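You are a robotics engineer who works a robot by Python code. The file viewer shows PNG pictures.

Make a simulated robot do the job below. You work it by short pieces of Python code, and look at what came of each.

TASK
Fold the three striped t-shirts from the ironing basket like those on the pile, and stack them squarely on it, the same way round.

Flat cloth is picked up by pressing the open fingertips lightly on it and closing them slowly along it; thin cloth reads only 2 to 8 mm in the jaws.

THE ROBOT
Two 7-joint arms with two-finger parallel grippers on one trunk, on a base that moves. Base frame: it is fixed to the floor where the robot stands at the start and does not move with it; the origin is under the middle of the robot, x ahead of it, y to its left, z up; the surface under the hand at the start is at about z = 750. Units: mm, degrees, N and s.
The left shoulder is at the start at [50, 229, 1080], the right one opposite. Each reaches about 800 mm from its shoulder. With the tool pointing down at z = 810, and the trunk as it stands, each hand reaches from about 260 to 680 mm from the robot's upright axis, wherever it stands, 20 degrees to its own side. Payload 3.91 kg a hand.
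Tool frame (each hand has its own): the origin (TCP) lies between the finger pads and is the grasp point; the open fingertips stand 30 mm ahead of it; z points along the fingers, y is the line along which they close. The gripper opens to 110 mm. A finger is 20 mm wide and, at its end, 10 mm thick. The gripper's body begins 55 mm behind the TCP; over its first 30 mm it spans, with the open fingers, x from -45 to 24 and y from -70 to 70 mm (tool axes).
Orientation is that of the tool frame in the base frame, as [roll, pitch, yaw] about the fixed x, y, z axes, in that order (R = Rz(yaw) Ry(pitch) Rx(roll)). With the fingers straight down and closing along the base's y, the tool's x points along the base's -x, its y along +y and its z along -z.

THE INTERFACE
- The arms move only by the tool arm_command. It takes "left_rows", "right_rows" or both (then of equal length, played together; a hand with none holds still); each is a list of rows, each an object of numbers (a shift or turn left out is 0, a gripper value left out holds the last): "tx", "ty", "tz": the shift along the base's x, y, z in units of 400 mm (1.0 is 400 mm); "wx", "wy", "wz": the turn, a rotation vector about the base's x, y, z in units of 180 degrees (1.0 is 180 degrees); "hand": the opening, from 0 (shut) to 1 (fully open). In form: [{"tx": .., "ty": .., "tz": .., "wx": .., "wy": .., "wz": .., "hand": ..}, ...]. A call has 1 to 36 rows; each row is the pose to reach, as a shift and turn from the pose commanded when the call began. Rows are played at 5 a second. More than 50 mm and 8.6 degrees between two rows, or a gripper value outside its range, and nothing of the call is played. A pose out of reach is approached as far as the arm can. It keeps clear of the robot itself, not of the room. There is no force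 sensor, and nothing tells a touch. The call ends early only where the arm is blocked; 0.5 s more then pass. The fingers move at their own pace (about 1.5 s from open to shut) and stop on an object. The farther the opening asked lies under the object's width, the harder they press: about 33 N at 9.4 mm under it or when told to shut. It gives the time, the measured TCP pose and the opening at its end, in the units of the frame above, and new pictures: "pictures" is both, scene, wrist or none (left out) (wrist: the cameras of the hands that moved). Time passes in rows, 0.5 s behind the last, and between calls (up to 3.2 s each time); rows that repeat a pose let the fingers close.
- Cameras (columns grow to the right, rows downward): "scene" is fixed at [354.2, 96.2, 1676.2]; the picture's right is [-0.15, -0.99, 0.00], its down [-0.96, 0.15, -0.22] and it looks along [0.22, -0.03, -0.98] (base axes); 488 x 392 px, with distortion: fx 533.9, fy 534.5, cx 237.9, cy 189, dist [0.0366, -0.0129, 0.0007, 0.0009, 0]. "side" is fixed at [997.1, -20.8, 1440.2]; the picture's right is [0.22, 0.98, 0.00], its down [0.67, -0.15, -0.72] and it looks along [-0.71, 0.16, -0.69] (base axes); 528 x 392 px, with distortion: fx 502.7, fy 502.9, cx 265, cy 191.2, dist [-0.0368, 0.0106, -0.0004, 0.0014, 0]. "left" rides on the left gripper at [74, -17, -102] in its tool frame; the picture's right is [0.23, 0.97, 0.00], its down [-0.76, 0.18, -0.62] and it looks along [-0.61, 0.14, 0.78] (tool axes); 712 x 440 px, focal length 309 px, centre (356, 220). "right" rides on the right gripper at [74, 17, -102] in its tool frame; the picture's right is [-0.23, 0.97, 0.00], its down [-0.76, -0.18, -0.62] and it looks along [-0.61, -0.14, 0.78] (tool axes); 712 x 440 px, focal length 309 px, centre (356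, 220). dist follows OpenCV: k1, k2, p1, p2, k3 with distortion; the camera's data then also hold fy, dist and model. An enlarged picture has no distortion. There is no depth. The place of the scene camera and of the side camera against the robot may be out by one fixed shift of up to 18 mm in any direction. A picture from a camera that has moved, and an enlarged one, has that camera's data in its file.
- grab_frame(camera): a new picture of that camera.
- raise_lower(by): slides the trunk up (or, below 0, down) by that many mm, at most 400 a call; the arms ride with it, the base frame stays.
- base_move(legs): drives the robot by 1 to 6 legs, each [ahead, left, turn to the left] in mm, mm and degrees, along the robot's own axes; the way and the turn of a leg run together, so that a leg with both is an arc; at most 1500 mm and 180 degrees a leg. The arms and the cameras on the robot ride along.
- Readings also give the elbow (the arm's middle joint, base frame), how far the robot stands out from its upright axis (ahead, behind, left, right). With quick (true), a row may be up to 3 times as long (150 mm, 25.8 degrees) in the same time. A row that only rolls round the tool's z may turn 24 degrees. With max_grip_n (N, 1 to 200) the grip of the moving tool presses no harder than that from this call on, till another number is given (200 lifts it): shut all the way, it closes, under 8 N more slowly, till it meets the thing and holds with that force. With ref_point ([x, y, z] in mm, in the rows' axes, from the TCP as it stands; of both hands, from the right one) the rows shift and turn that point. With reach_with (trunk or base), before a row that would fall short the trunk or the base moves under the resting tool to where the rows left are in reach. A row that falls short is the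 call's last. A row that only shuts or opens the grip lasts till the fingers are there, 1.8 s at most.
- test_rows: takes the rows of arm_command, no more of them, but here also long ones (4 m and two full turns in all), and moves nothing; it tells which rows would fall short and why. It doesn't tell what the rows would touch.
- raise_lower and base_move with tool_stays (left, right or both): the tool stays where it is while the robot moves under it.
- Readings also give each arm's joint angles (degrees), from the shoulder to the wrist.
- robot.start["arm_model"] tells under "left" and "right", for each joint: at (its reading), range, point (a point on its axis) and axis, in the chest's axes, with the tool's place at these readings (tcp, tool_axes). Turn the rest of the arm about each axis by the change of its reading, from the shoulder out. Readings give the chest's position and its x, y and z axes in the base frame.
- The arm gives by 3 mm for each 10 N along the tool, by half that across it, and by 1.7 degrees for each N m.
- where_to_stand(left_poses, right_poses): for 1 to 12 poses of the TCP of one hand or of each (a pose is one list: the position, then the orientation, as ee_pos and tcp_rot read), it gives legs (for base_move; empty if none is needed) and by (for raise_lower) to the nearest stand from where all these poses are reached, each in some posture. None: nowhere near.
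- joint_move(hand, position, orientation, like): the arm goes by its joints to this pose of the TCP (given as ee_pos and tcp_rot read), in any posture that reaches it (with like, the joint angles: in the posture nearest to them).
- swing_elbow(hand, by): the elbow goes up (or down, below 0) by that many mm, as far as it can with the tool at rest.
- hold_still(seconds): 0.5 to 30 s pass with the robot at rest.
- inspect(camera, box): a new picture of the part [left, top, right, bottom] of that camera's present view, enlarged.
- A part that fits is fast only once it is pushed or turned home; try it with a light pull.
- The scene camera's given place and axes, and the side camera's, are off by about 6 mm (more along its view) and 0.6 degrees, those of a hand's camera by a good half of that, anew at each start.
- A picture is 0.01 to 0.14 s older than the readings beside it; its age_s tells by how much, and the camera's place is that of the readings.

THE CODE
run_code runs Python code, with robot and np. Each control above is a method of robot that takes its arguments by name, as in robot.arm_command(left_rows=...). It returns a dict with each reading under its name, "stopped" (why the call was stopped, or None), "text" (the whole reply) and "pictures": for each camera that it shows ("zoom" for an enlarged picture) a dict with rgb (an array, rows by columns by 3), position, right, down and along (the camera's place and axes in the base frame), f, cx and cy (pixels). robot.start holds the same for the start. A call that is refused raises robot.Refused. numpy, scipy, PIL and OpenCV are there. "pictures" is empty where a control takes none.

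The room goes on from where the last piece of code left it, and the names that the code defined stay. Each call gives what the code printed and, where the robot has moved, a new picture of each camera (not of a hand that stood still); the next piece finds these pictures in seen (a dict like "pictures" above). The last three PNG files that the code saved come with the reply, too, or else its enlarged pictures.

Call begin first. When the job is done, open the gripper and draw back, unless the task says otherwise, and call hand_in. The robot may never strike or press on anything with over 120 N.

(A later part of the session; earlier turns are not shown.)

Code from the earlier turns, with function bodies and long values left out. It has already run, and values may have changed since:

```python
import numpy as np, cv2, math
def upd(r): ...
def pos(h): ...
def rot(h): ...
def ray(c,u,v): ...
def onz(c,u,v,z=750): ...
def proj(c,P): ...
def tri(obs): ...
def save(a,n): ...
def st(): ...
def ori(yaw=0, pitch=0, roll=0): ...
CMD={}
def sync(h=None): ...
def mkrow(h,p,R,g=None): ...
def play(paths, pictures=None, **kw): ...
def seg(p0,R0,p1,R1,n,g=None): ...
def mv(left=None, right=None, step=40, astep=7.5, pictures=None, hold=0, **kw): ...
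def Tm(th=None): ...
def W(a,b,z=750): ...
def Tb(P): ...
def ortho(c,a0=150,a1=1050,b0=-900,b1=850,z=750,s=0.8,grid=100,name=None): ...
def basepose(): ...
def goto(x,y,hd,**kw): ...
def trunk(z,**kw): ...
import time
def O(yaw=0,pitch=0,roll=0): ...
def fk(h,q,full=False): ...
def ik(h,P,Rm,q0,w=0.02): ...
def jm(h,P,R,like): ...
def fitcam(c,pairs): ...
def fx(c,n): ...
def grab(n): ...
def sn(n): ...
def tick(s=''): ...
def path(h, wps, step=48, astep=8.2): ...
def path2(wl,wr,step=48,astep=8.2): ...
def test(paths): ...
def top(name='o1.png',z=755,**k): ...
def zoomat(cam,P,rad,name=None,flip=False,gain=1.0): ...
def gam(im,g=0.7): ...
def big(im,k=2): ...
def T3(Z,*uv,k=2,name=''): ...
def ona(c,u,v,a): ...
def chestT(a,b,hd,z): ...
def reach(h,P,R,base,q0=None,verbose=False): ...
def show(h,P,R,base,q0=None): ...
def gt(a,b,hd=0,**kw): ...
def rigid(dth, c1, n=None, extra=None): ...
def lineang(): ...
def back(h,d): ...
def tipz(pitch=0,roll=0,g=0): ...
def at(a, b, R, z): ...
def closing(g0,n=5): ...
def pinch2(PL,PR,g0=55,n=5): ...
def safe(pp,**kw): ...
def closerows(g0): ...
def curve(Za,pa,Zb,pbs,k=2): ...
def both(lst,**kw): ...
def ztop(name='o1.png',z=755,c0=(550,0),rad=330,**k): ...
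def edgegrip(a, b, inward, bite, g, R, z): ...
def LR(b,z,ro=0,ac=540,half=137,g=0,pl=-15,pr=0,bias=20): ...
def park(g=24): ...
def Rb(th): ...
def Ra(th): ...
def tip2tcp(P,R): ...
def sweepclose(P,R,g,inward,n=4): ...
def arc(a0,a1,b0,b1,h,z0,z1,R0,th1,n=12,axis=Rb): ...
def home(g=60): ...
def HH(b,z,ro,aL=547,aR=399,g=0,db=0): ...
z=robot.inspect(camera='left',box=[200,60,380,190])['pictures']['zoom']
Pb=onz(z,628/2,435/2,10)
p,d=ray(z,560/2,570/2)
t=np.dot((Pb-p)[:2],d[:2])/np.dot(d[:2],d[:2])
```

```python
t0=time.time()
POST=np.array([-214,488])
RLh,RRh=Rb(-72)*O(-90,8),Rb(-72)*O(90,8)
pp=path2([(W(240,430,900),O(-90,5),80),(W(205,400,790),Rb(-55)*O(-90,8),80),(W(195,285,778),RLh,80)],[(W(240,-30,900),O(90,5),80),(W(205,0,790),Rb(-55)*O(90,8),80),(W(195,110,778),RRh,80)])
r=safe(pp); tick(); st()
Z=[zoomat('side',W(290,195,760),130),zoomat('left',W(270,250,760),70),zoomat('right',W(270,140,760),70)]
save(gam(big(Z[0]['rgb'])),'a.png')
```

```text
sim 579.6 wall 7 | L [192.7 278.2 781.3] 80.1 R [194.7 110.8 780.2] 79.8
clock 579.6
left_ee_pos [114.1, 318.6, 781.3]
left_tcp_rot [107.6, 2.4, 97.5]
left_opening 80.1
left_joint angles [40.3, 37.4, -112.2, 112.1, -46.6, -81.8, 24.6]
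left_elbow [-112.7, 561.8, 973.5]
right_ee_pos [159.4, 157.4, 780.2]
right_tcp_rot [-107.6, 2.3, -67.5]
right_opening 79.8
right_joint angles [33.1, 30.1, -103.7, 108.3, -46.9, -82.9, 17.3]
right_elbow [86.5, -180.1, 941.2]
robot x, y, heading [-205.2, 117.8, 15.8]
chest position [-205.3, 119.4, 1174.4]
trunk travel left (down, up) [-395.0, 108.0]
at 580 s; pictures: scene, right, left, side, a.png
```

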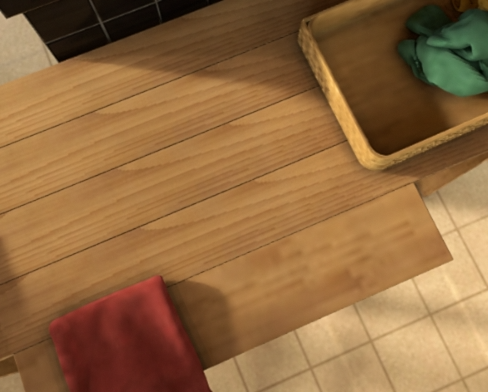

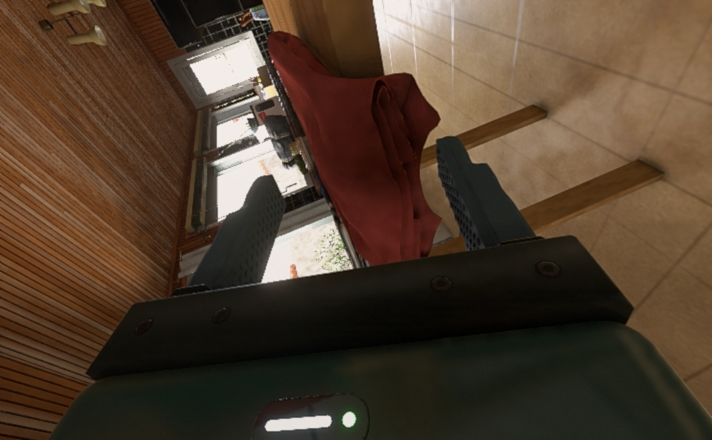

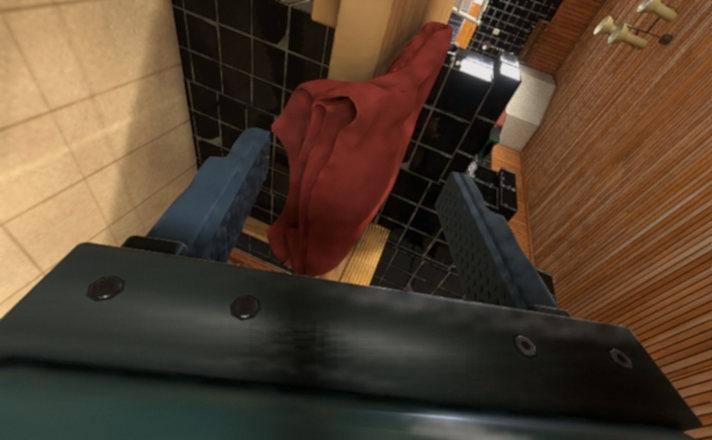

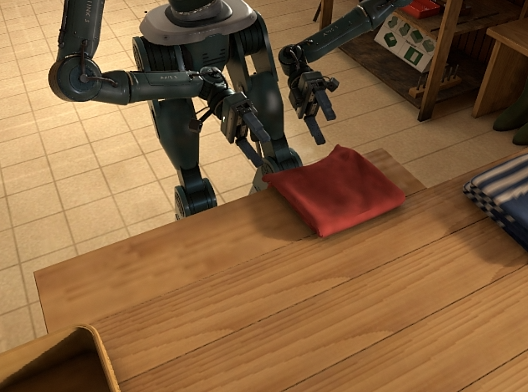

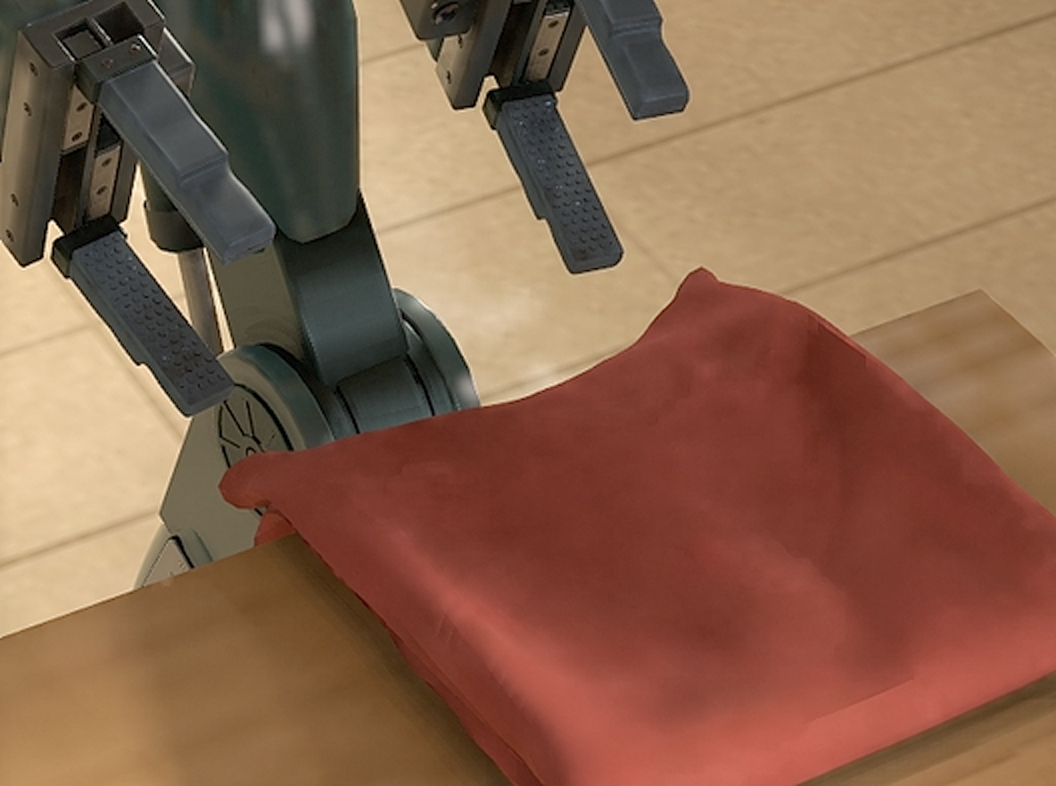

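```python
import inspect as _i, time
t0=time.time()
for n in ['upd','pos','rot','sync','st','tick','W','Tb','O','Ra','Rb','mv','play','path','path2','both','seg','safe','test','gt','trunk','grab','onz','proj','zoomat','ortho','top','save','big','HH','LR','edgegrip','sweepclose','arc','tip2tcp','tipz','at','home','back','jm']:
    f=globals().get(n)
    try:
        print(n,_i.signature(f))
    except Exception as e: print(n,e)
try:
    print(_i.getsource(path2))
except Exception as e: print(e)
st()
print(CMD)
```

```text
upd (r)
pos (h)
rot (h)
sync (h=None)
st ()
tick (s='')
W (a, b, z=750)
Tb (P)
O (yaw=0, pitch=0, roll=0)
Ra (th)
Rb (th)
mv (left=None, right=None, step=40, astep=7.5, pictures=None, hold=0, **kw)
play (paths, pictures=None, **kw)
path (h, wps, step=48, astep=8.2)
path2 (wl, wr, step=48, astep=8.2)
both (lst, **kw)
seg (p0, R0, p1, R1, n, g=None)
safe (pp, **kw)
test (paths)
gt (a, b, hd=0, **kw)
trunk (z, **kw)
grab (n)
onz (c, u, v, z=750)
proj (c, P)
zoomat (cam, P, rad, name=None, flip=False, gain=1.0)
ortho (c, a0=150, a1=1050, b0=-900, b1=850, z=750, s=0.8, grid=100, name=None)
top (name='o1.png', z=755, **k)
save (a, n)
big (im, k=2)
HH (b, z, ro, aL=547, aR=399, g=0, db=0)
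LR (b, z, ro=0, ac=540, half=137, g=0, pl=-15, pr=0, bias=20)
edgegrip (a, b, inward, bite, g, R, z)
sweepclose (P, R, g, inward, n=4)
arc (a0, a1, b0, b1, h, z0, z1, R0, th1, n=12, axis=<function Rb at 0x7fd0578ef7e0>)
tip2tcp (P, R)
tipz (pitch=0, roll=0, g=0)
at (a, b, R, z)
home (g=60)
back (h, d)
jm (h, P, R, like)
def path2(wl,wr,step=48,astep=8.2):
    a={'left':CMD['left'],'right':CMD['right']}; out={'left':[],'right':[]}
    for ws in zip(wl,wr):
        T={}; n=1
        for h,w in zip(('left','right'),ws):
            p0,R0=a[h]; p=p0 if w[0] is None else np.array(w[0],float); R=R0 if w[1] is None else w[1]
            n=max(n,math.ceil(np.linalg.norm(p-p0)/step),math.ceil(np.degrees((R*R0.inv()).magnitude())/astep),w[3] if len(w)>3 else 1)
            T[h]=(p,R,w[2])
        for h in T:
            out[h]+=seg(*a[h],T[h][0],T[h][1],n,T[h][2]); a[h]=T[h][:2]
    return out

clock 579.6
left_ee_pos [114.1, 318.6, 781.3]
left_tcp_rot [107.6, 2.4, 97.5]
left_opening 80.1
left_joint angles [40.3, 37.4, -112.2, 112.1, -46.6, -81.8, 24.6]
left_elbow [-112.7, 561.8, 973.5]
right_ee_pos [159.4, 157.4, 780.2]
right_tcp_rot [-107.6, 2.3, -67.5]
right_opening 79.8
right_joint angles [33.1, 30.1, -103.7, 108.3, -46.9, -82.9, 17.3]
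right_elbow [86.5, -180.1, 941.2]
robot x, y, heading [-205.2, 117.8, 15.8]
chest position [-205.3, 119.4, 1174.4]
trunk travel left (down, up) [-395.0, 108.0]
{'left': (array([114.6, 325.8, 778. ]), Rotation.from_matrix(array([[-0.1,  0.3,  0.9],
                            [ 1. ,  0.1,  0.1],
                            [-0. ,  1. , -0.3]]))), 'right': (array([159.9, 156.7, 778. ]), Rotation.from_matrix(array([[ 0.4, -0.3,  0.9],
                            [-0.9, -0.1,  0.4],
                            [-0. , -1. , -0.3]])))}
at 580 s; pictures: none, as the robot has not moved
```

```python
cl=grab('left'); cr=grab('right'); cs=grab('side'); sc=grab('scene')
save(np.vstack([cl['rgb'],cr['rgb']]),'a.png')
save(big(cs['rgb']),'b.png')
save(big(sc['rgb']),'c.png')
```

```text
at 580 s; pictures: a.png, b.png, c.png
```

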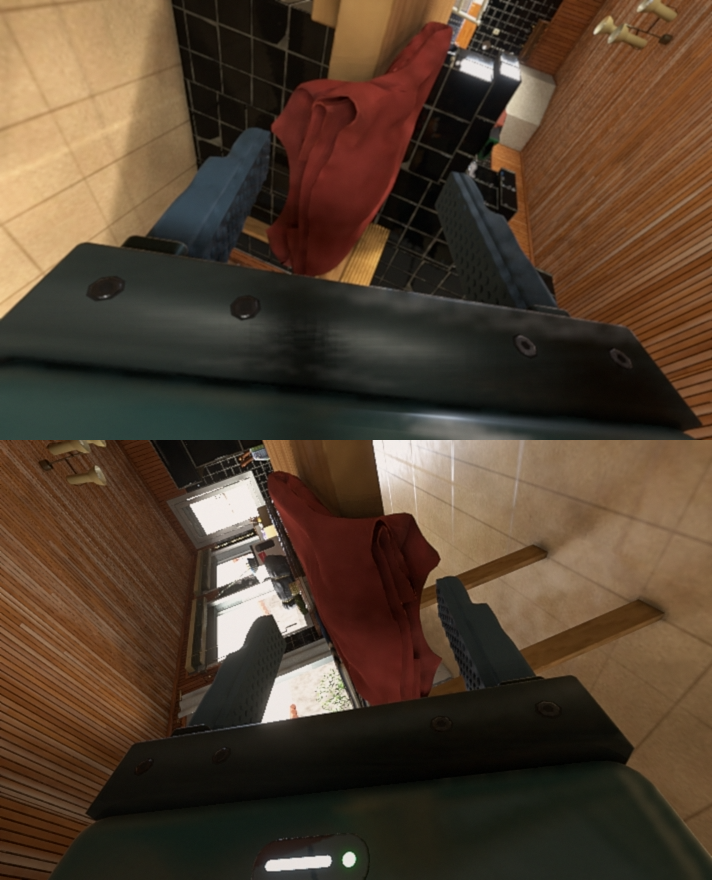

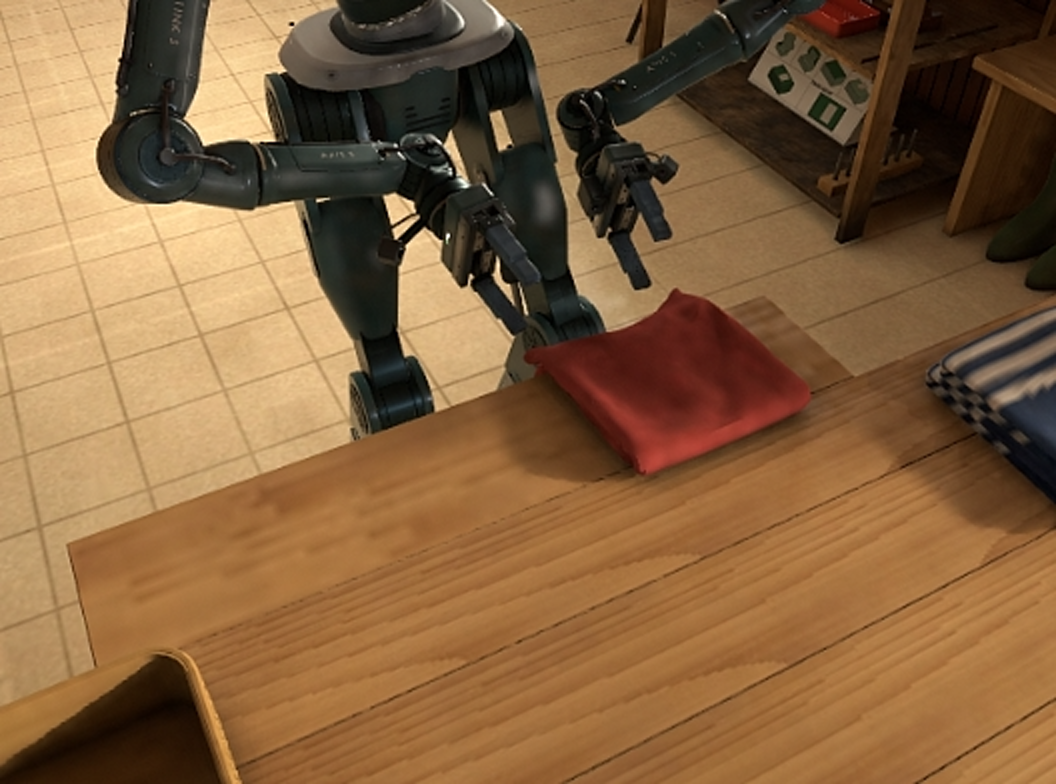

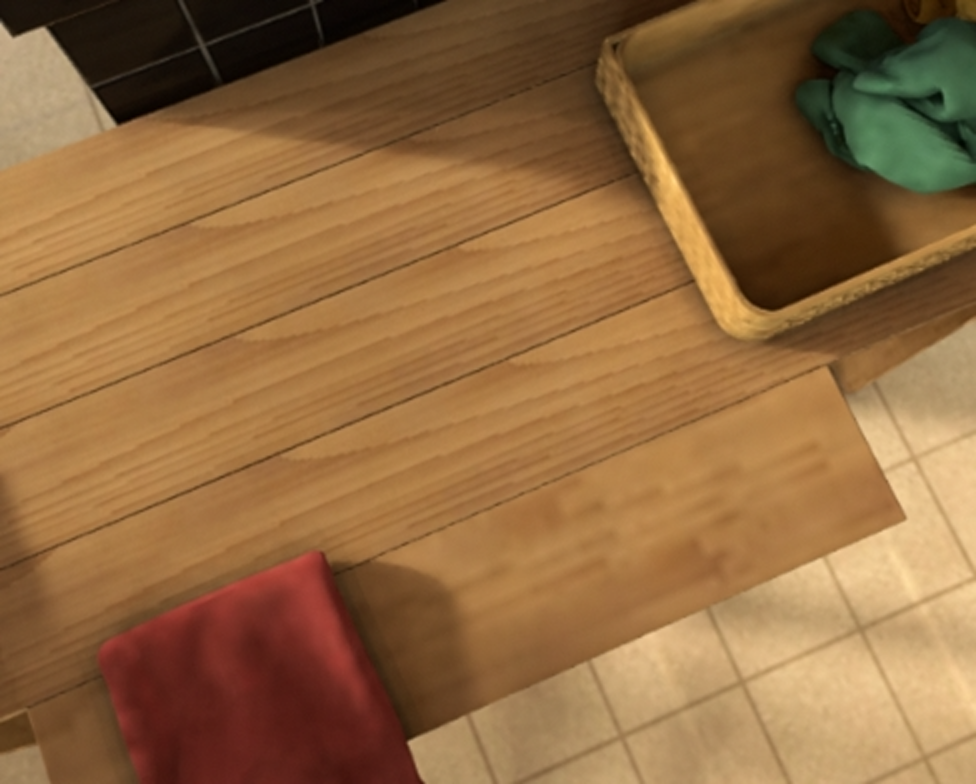

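```python
t0=time.time()
sync()
print(Tb(pos('left')),Tb(pos('right')))
pp=both([((W(195,274,760),RLh,84),(W(195,118,760),RRh,84)),
         ((W(232,270,758),RLh,84),(W(232,123,758),RRh,84)),
         ((W(258,267,758),RLh,84,2),(W(258,127,758),RRh,84,2))])
safe(pp)
print(Tb(pos('left')),Tb(pos('right')))
cl=grab('left'); cr=grab('right'); cs=grab('side')
save(np.vstack([cl['rgb'],cr['rgb']]),'a.png')
zoomat('side',W(300,197,760),170,'b.png')
tick()
```

```text
[192.7 278.2 781.3] [194.7 110.8 780.2]
[261.4 272.2 757.3] [257.9 124.1 754.6]
 sim 580.9 wall 23 | L [261.4 272.2 757.3] 84.1 R [257.9 124.1 754.6] 84.0
at 581 s; pictures: scene, right, left, side, a.png, b.png
```

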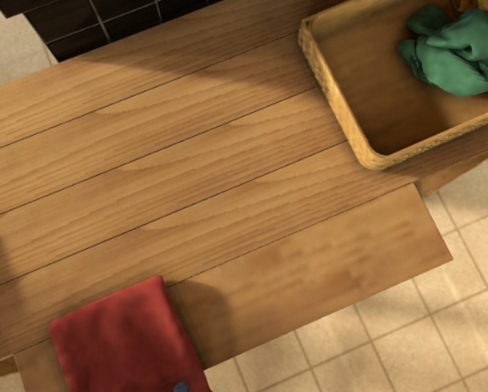

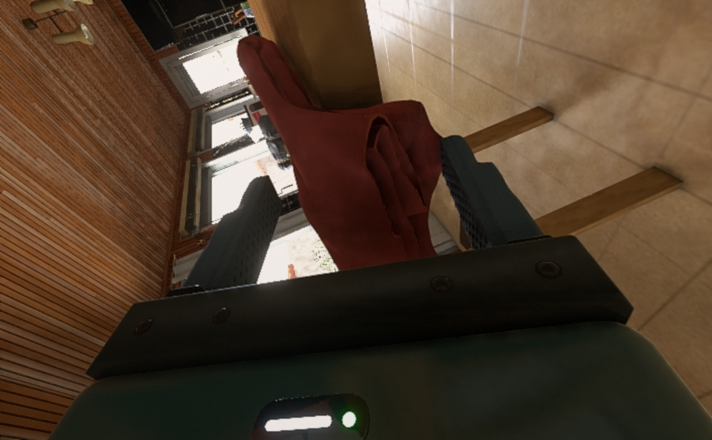

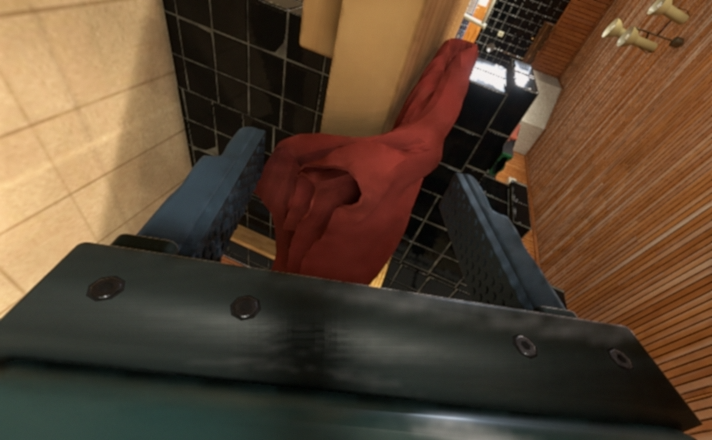

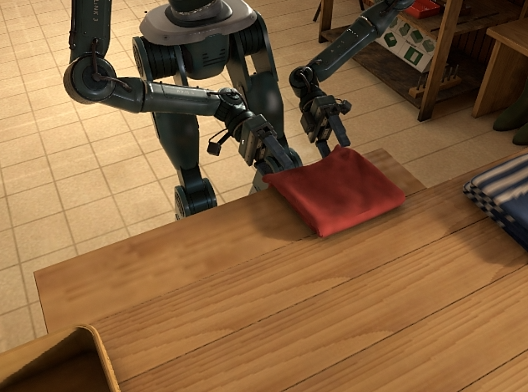

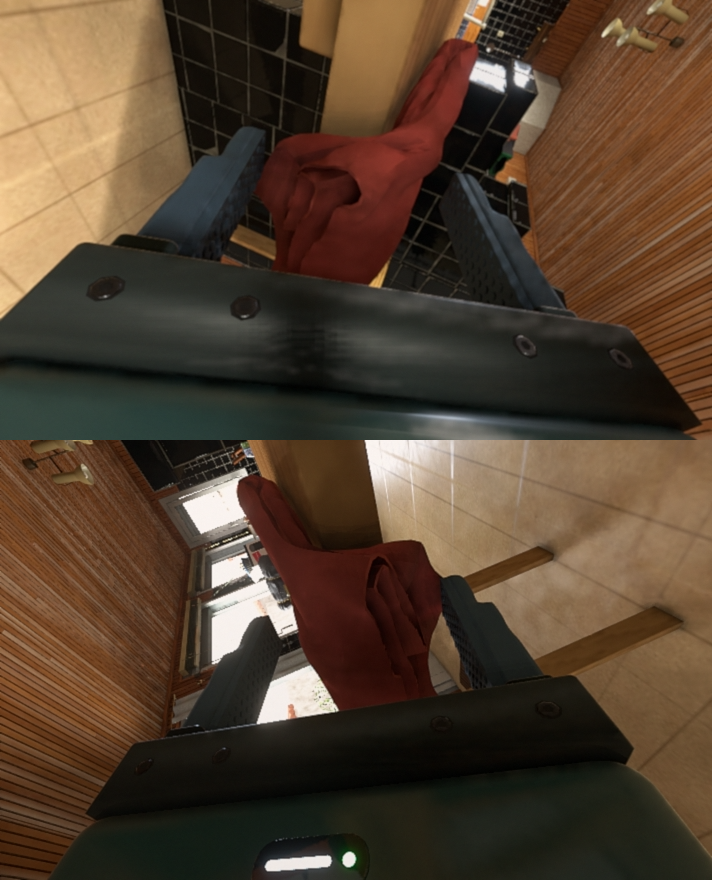

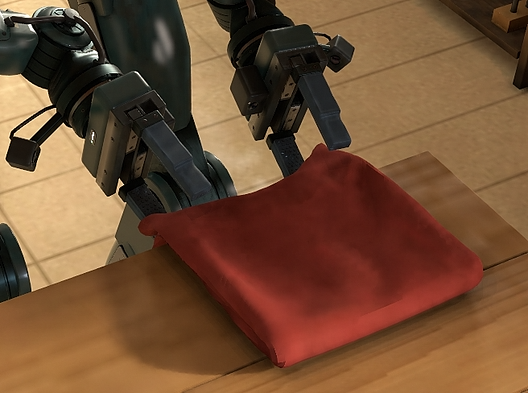

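```python
t0=time.time()
pl=[];pr=[]
for g,z,a in [(70,760,259),(55,762,260),(40,764,261),(25,765,261),(10,765,261),(0,765,261),(0,765,261),(0,765,261)]:
    pl.append((W(a-2,266,z),RLh,g)); pr.append((W(a+1,128,z+1),RRh,g))
safe({'left':pl,'right':pr})
cl=grab('left'); cr=grab('right')
save(np.vstack([cl['rgb'],cr['rgb']]),'a.png')
zoomat('side',W(300,197,760),170,'b.png')
tick()
```

```text
sim 584.2 wall 59 | L [260.9 272.6 763.8] 6.9 R [261.9 126.6 765.4] 7.6
at 584 s; pictures: scene, right, left, side, a.png, b.png
```

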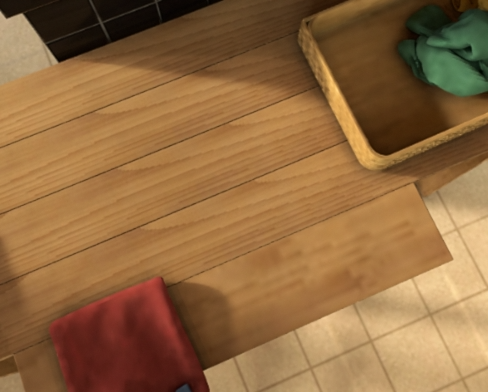

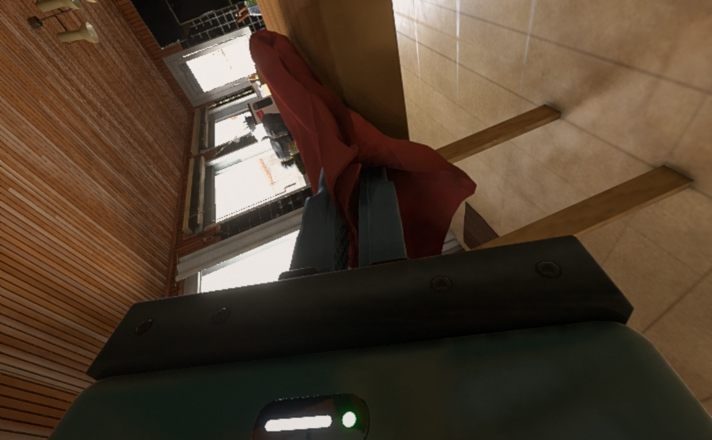

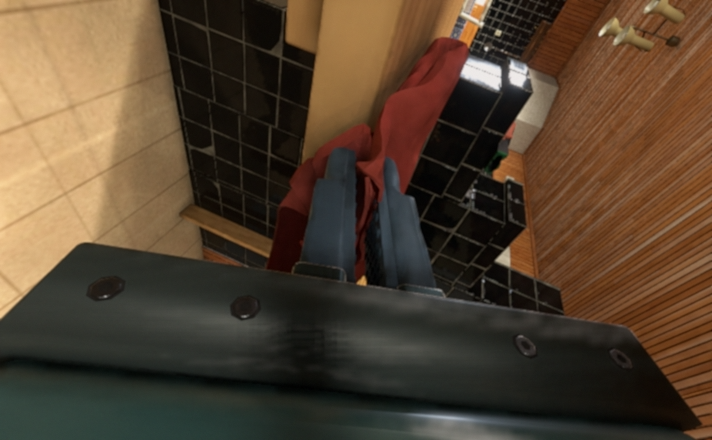

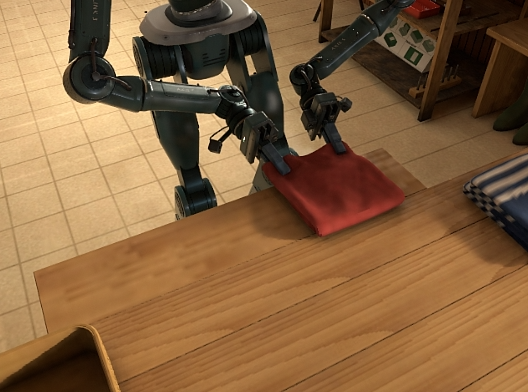

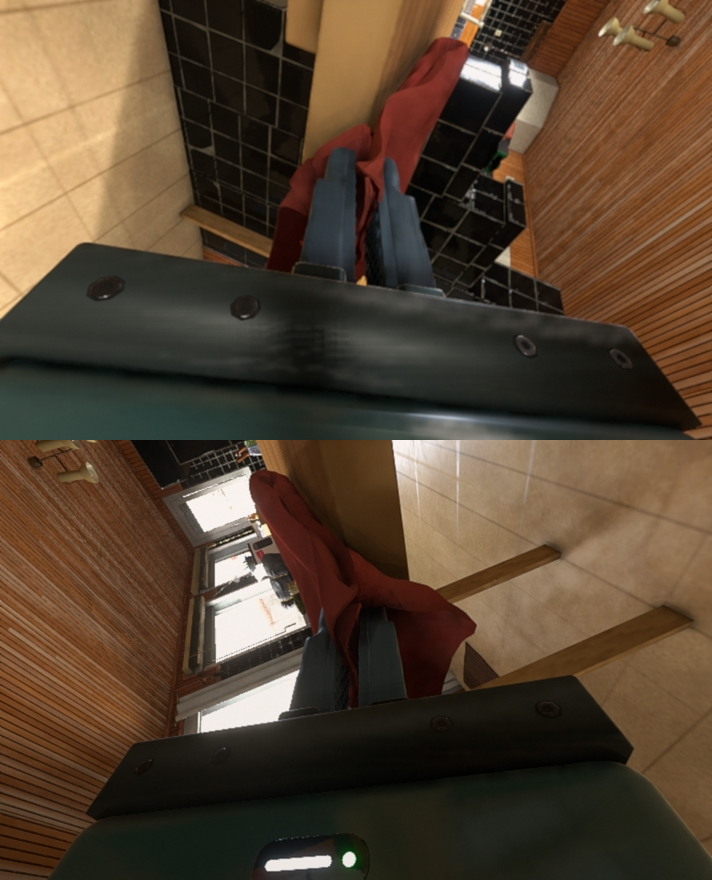

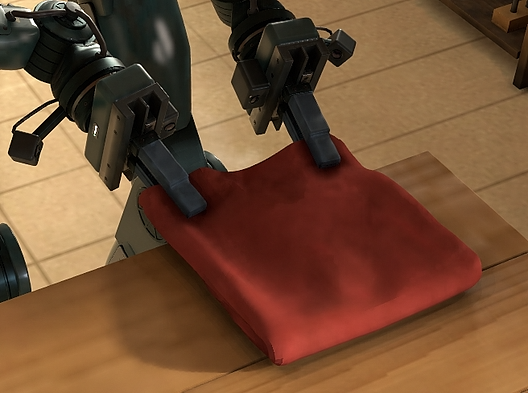

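```python
zl=robot.inspect(camera='left',box=[220,90,480,290])['pictures']['zoom']
zr=robot.inspect(camera='right',box=[260,90,520,290])['pictures']['zoom']
save(np.vstack([gam(zl['rgb']),gam(zr['rgb'])]),'a.png')
print(zl['rgb'].shape)
```

```text
(440, 712, 3)
at 584 s; pictures: a.png
```

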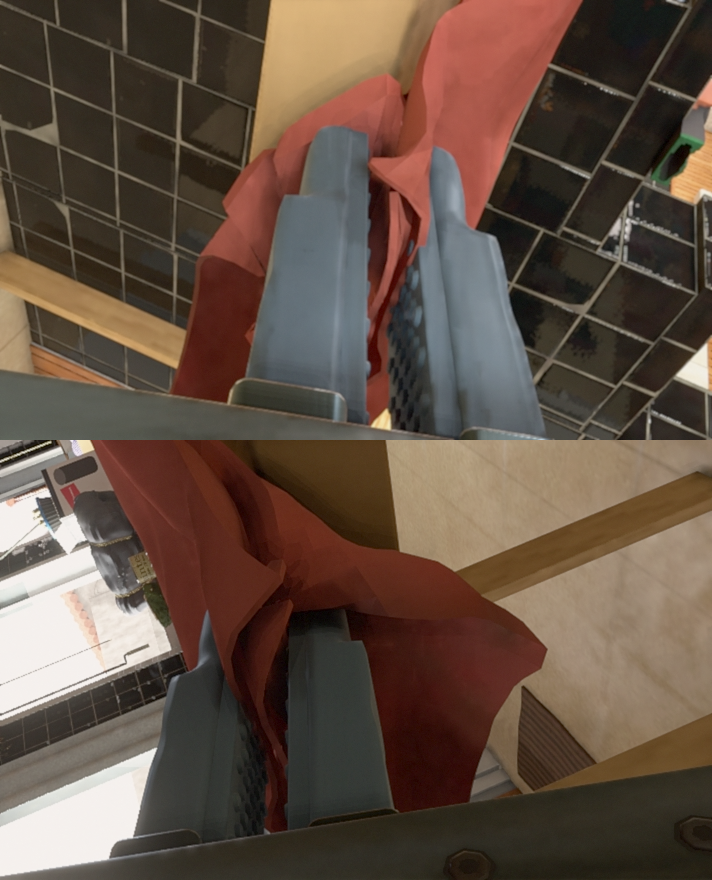

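```python
t0=time.time()
def onb(c,u,v,b):
    o,d=ray(c,u,v) if isinstance(ray(c,u,v),tuple) else (c['position'],ray(c,u,v))
    o=Tb(o); d=Tb(d); t=(b-o[1])/d[1]; return o+t*d
for b in (110,130,147,160): print(b,onb(cr,475,185,b))
for b in (230,247,265): print(b,onb(cl,280,209,b), onb(cr,468,203,b))
print('leaf underside (right cam)',ona(cr,407,138,300),ona(cr,393,10,300))
print('leaf underside (left cam)',ona(cl,303,160,300),ona(cl,322,10,300))
pl=[];pr=[]
for g,z,a in [(20,763,259),(45,760,255),(70,757,245),(90,757,225),(100,757,200),(100,757,200)]:
    pl.append((W(a-2,266,z),RLh,g)); pr.append((W(a+1,128,z+1),RRh,g))
safe({'left':pl,'right':pr})
cl=grab('left'); cr=grab('right')
save(np.vstack([gam(cl['rgb']),gam(cr['rgb'])]),'a.png')
zoomat('side',W(300,197,760),170,'b.png')
tick()
```

```text
110 [234.7 110.  729.5]
130 [252.4 130.  716.6]
147 [267.4 147.  705.6]
160 [278.9 160.  697.1]
230 [282.9 230.  719.2] [325.8 230.  668.2]
247 [268.1 247.  726.5] [339.5 247.  658.7]
265 [252.5 265.  734.2] [354.  265.  648.6]
leaf underside (right cam) [300.  129.6 724. ] [300.   72.6 723.1]
leaf underside (left cam) [300.  255.6 722.2] [300.  327.3 721.9]
 sim 586.3 wall 32 | L [199.2 274.7 755.2] 100.2 R [200.5 127.1 754.2] 99.9
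at 586 s; pictures: scene, right, left, side, a.png, b.png
```

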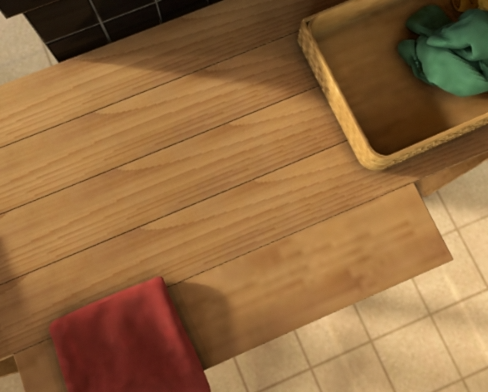

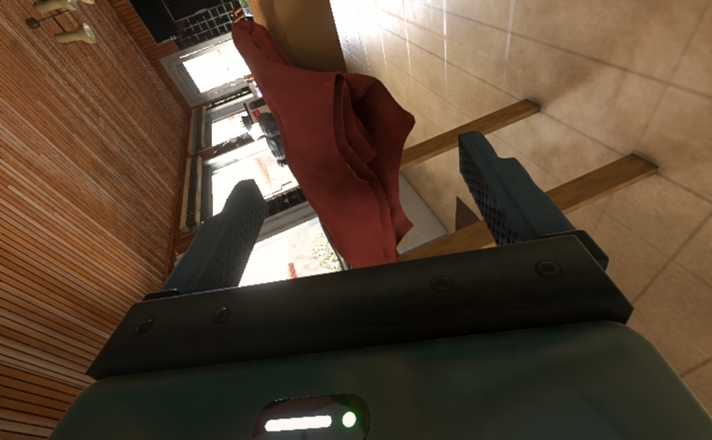

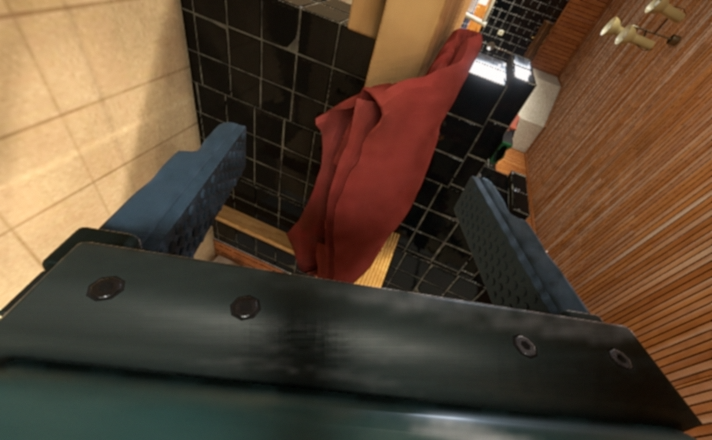

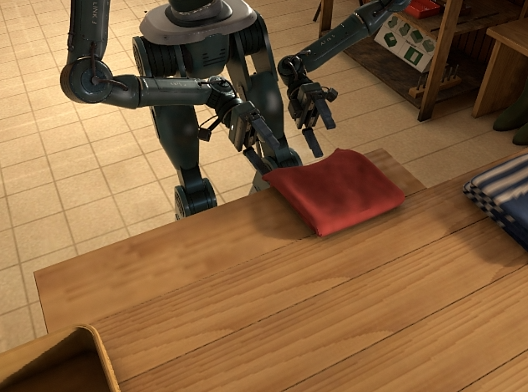

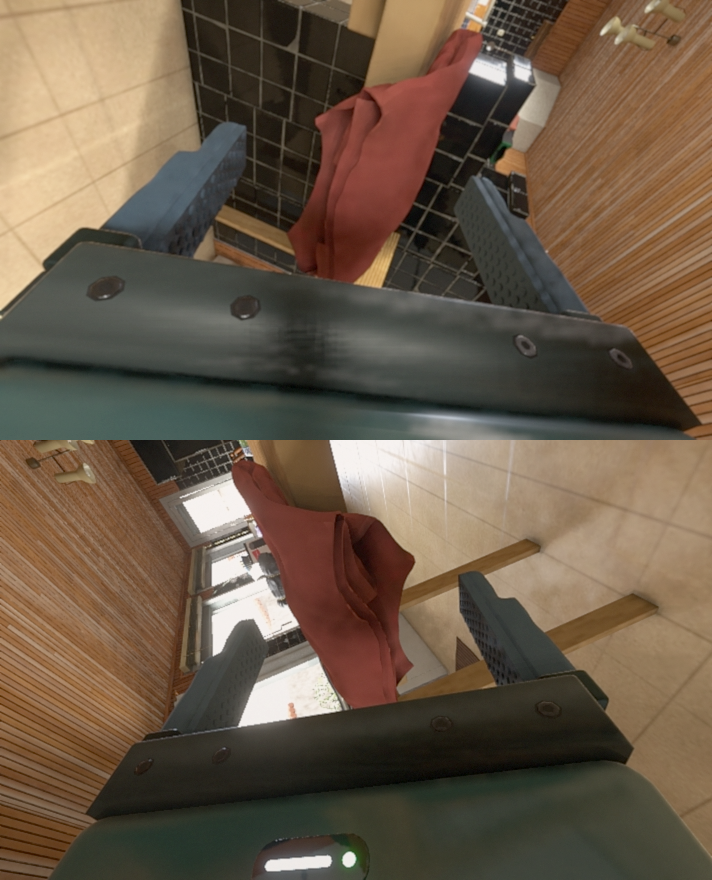

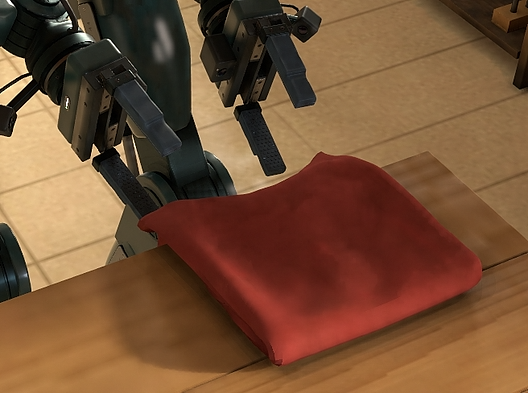

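```python
T3([cl,cr],(289,234),(414,120),k=1,name='right neck pt')
T3([cl,cr],(315,121),(412,226),k=1,name='left neck pt')
zl=robot.inspect(camera='left',box=[240,40,520,290])['pictures']['zoom']
zr=robot.inspect(camera='right',box=[220,30,500,280])['pictures']['zoom']
save(np.vstack([gam(zl['rgb']),gam(zr['rgb'])]),'a.png')
print(Tb(cl['position']),Tb(cr['position']))
```

```text
right neck pt [273.9 143.5 692.6] [0.7 0.7]
left neck pt [285.3 253.5 698.5] [0.6 0.6]
[108.6 361.6 766.1] [110.8  38.3 765.7]
at 586 s; pictures: a.png
```

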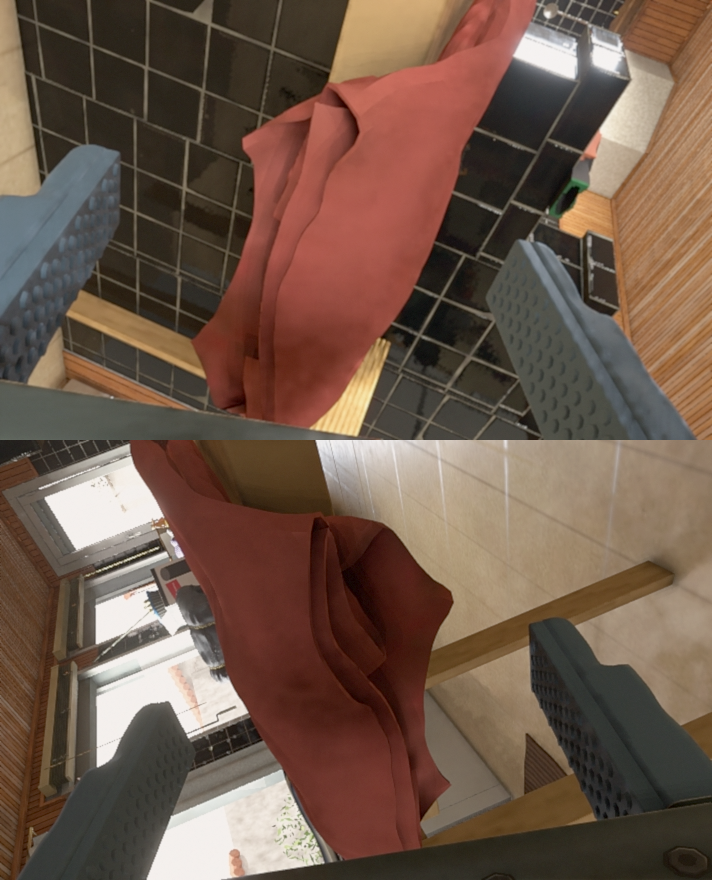

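```python
t0=time.time()
RL5=Rb(-84)*O(-90,8); RR5=Rb(-84)*O(90,8)
def lowtip(a,b,z,R,g):
    # TCP for the lower pad's tip point at (a,b,z)
    y=R.apply([0,1,0]); dn=y if y[2]<0 else -y
    return W(a,b,z)-R.apply([0,0,30])-dn*g/2
def LT(a,z,g,bl=262,br=130,RA=None,RB=None,n=1,dl=0):
    RA=RA or RL5; RB=RB or RR5
    return ((lowtip(a-2+dl,bl-4,z,RA,g),RA,g,n),(lowtip(a,br+2,z,RB,g),RB,g,n))
pp=both([LT(215,676,110),LT(270,676,110),LT(322,676,110,n=2)])
test(pp)
```

```text
left hand would fall short: row 2, 3 (row 2: the arm would meet the robot's body; short by 8.0 mm and 4.0 degrees; another posture of the arm reaches the last pose; with reach_with the robot looks for a place from which the rows are in reach)
right hand would fall short: row 2, 3 (row 2: the arm would meet the robot's body; short by 9.0 mm and 4.0 degrees; another posture of the arm reaches the last pose; with reach_with the robot looks for a place from which the rows are in reach)
at 586 s; pictures: scene, side
```

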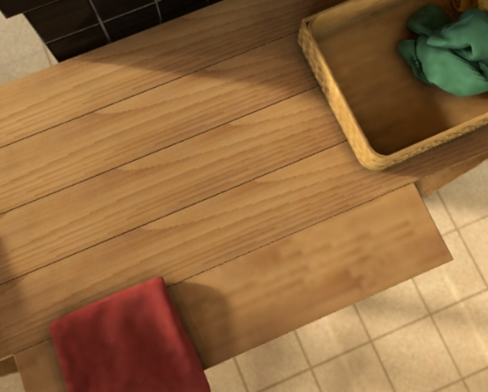

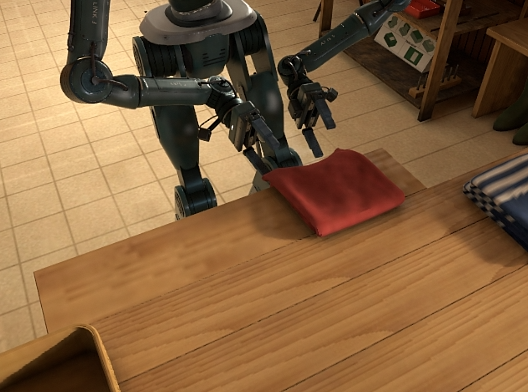

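```python
t0=time.time()
pp=both([LT(250,678,110),LT(285,676,110),LT(322,676,110,n=2)])
test(pp)
try:
    safe(pp)
    cl=grab('left'); cr=grab('right')
    save(np.vstack([gam(cl['rgb']),gam(cr['rgb'])]),'a.png')
    tick(); st()
except RuntimeError as e: print(e)
```

```text
every row is in reach
 sim 587.8 wall 14 | L [297.8 267.5 728.8] 109.9 R [299.2 124.7 732.3] 110.1
clock 587.8
left_ee_pos [218.4, 335.5, 728.8]
left_tcp_rot [96.1, 1.0, 97.0]
left_opening 109.9
left_joint angles [40.8, 25.0, -109.3, 79.6, -55.2, -72.6, 40.3]
left_elbow [-72.5, 511.8, 951.0]
right_ee_pos [256.7, 197.9, 732.3]
right_tcp_rot [-95.9, 0.9, -66.7]
right_opening 110.1
right_joint angles [36.3, 18.7, -102.3, 76.0, -56.1, -71.8, 34.2]
right_elbow [93.5, -120.6, 931.7]
robot x, y, heading [-205.2, 117.8, 15.8]
chest position [-205.3, 119.5, 1174.4]
trunk travel left (down, up) [-395.0, 108.0]
at 588 s; pictures: scene, right, left, side, a.png
```

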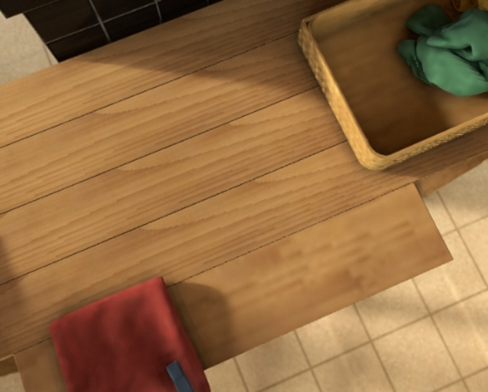

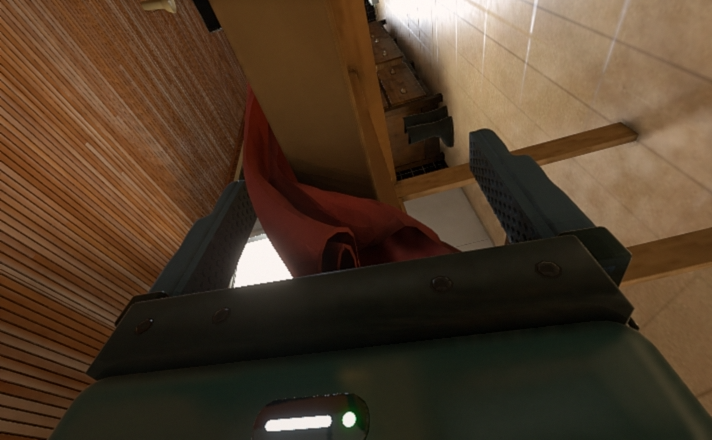

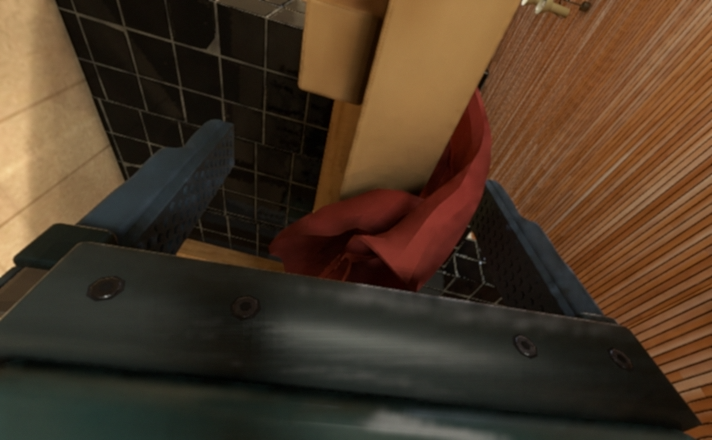

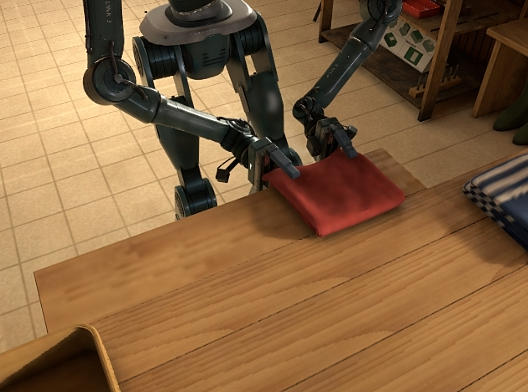

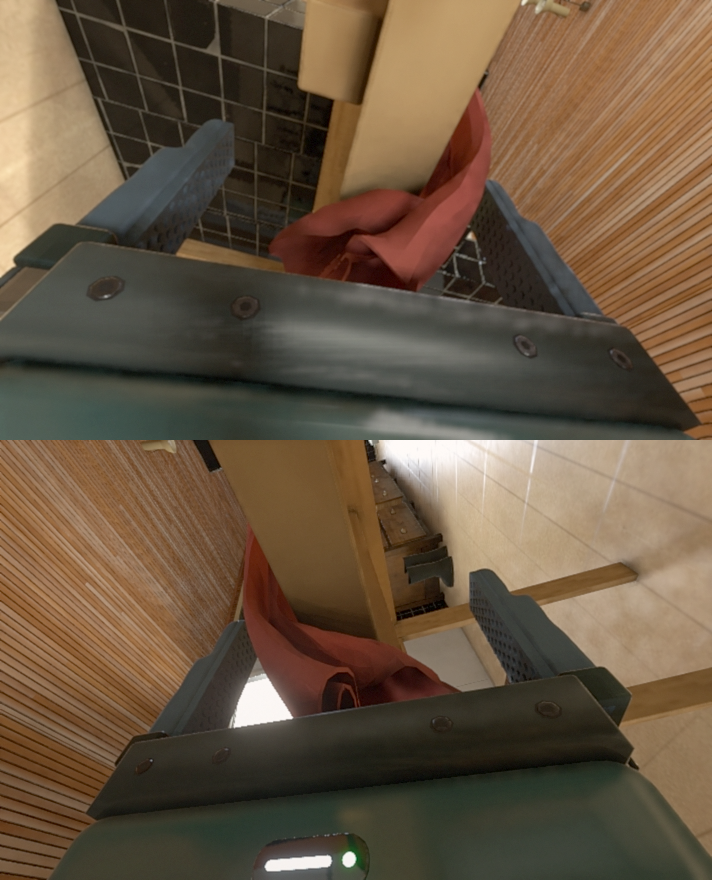

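```python
t0=time.time()
print('bracket',[ona(cl,303,92,a) for a in (320,340,360)])
pp=both([LT(322,692,110),LT(314,701,110,dl=-1),LT(303,709,110,dl=-1),LT(294,718,110,dl=-1),LT(290,728,110,dl=-1),LT(288,738,110,dl=-1,n=2)])
safe(pp)
cl=grab('left'); cr=grab('right')
save(np.vstack([gam(cl['rgb']),gam(cr['rgb'])]),'a.png')
zoomat('side',W(300,197,760),170,'b.png')
tick()
```

```text
bracket [array([320. , 301.1, 698.5]), array([340. , 291.3, 694.3]), array([360. , 281.5, 690.1])]
 sim 589.6 wall 51 | L [262.5 266.9 791.6] 109.9 R [264.6 125.6 793.3] 110.1
at 590 s; pictures: scene, right, left, side, a.png, b.png
```

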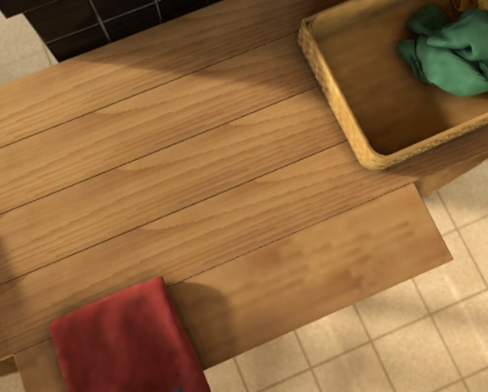

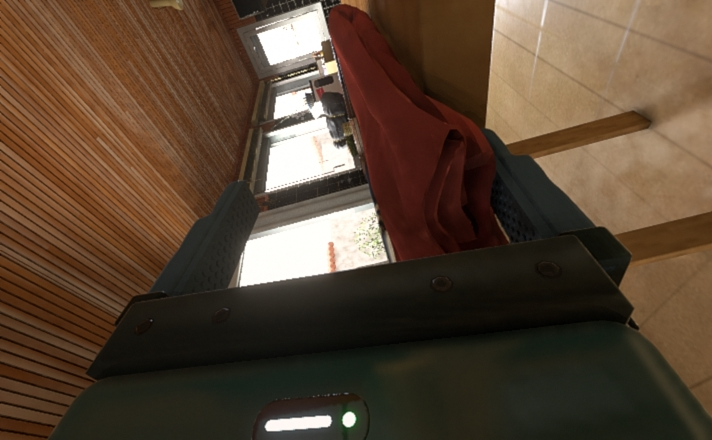

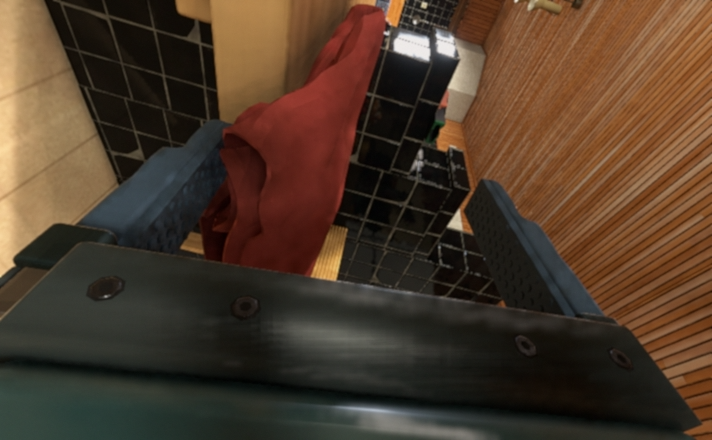

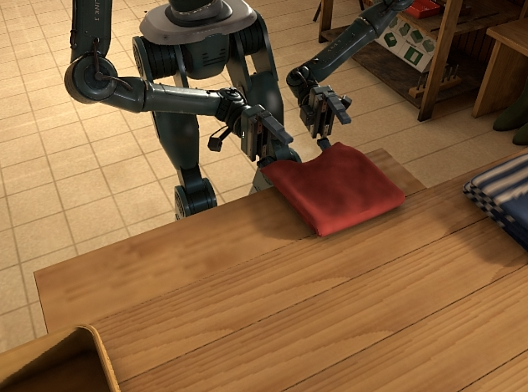

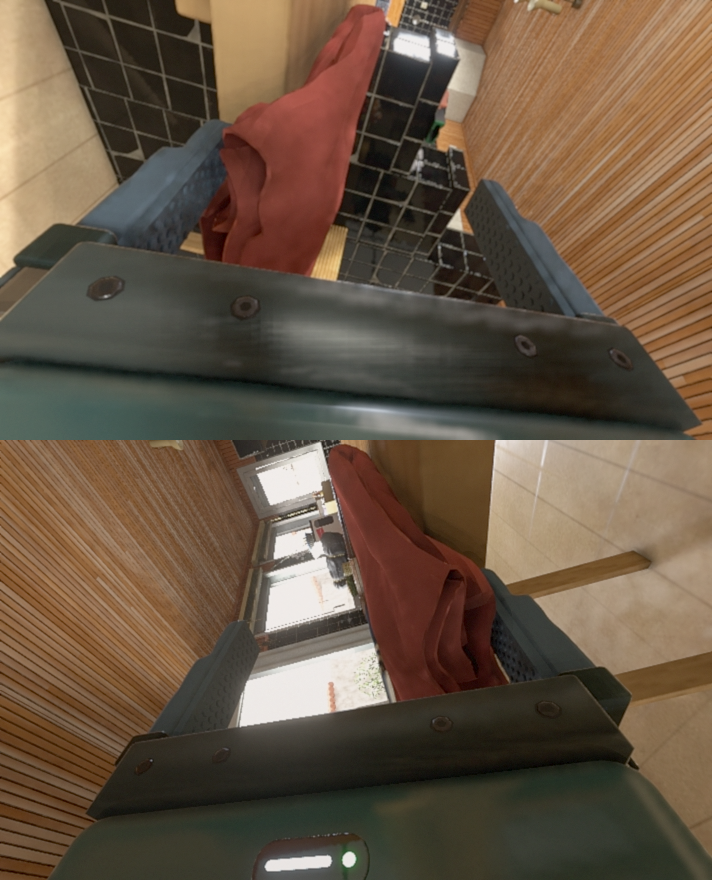

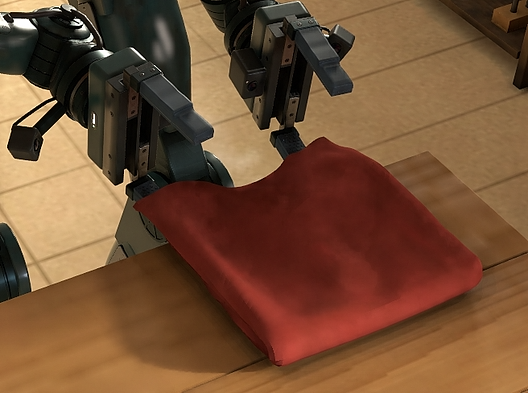

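```python
t0=time.time()
pp=both([LT(286,746,110,dl=-1),LT(286,753,98,dl=-1),LT(287,756,84,dl=-1),LT(287,756,70,dl=-1),LT(287,756,56,dl=-1),LT(288,756,42,dl=-1),LT(288,756,28,dl=-1),LT(288,756,14,dl=-1),LT(288,759,0,dl=-1,n=3)])
safe(pp)
zl=robot.inspect(camera='left',box=[220,90,480,290])['pictures']['zoom']
zr=robot.inspect(camera='right',box=[260,90,520,290])['pictures']['zoom']
save(np.vstack([gam(zl['rgb']),gam(zr['rgb'])]),'a.png')
zoomat('side',W(300,197,760),170,'b.png')
tick()
```

```text
sim 592.1 wall 78 | L [255.  270.3 759.5] 6.8 R [258.3 127.  758.6] 7.4
at 592 s; pictures: scene, right, left, side, a.png, b.png
```

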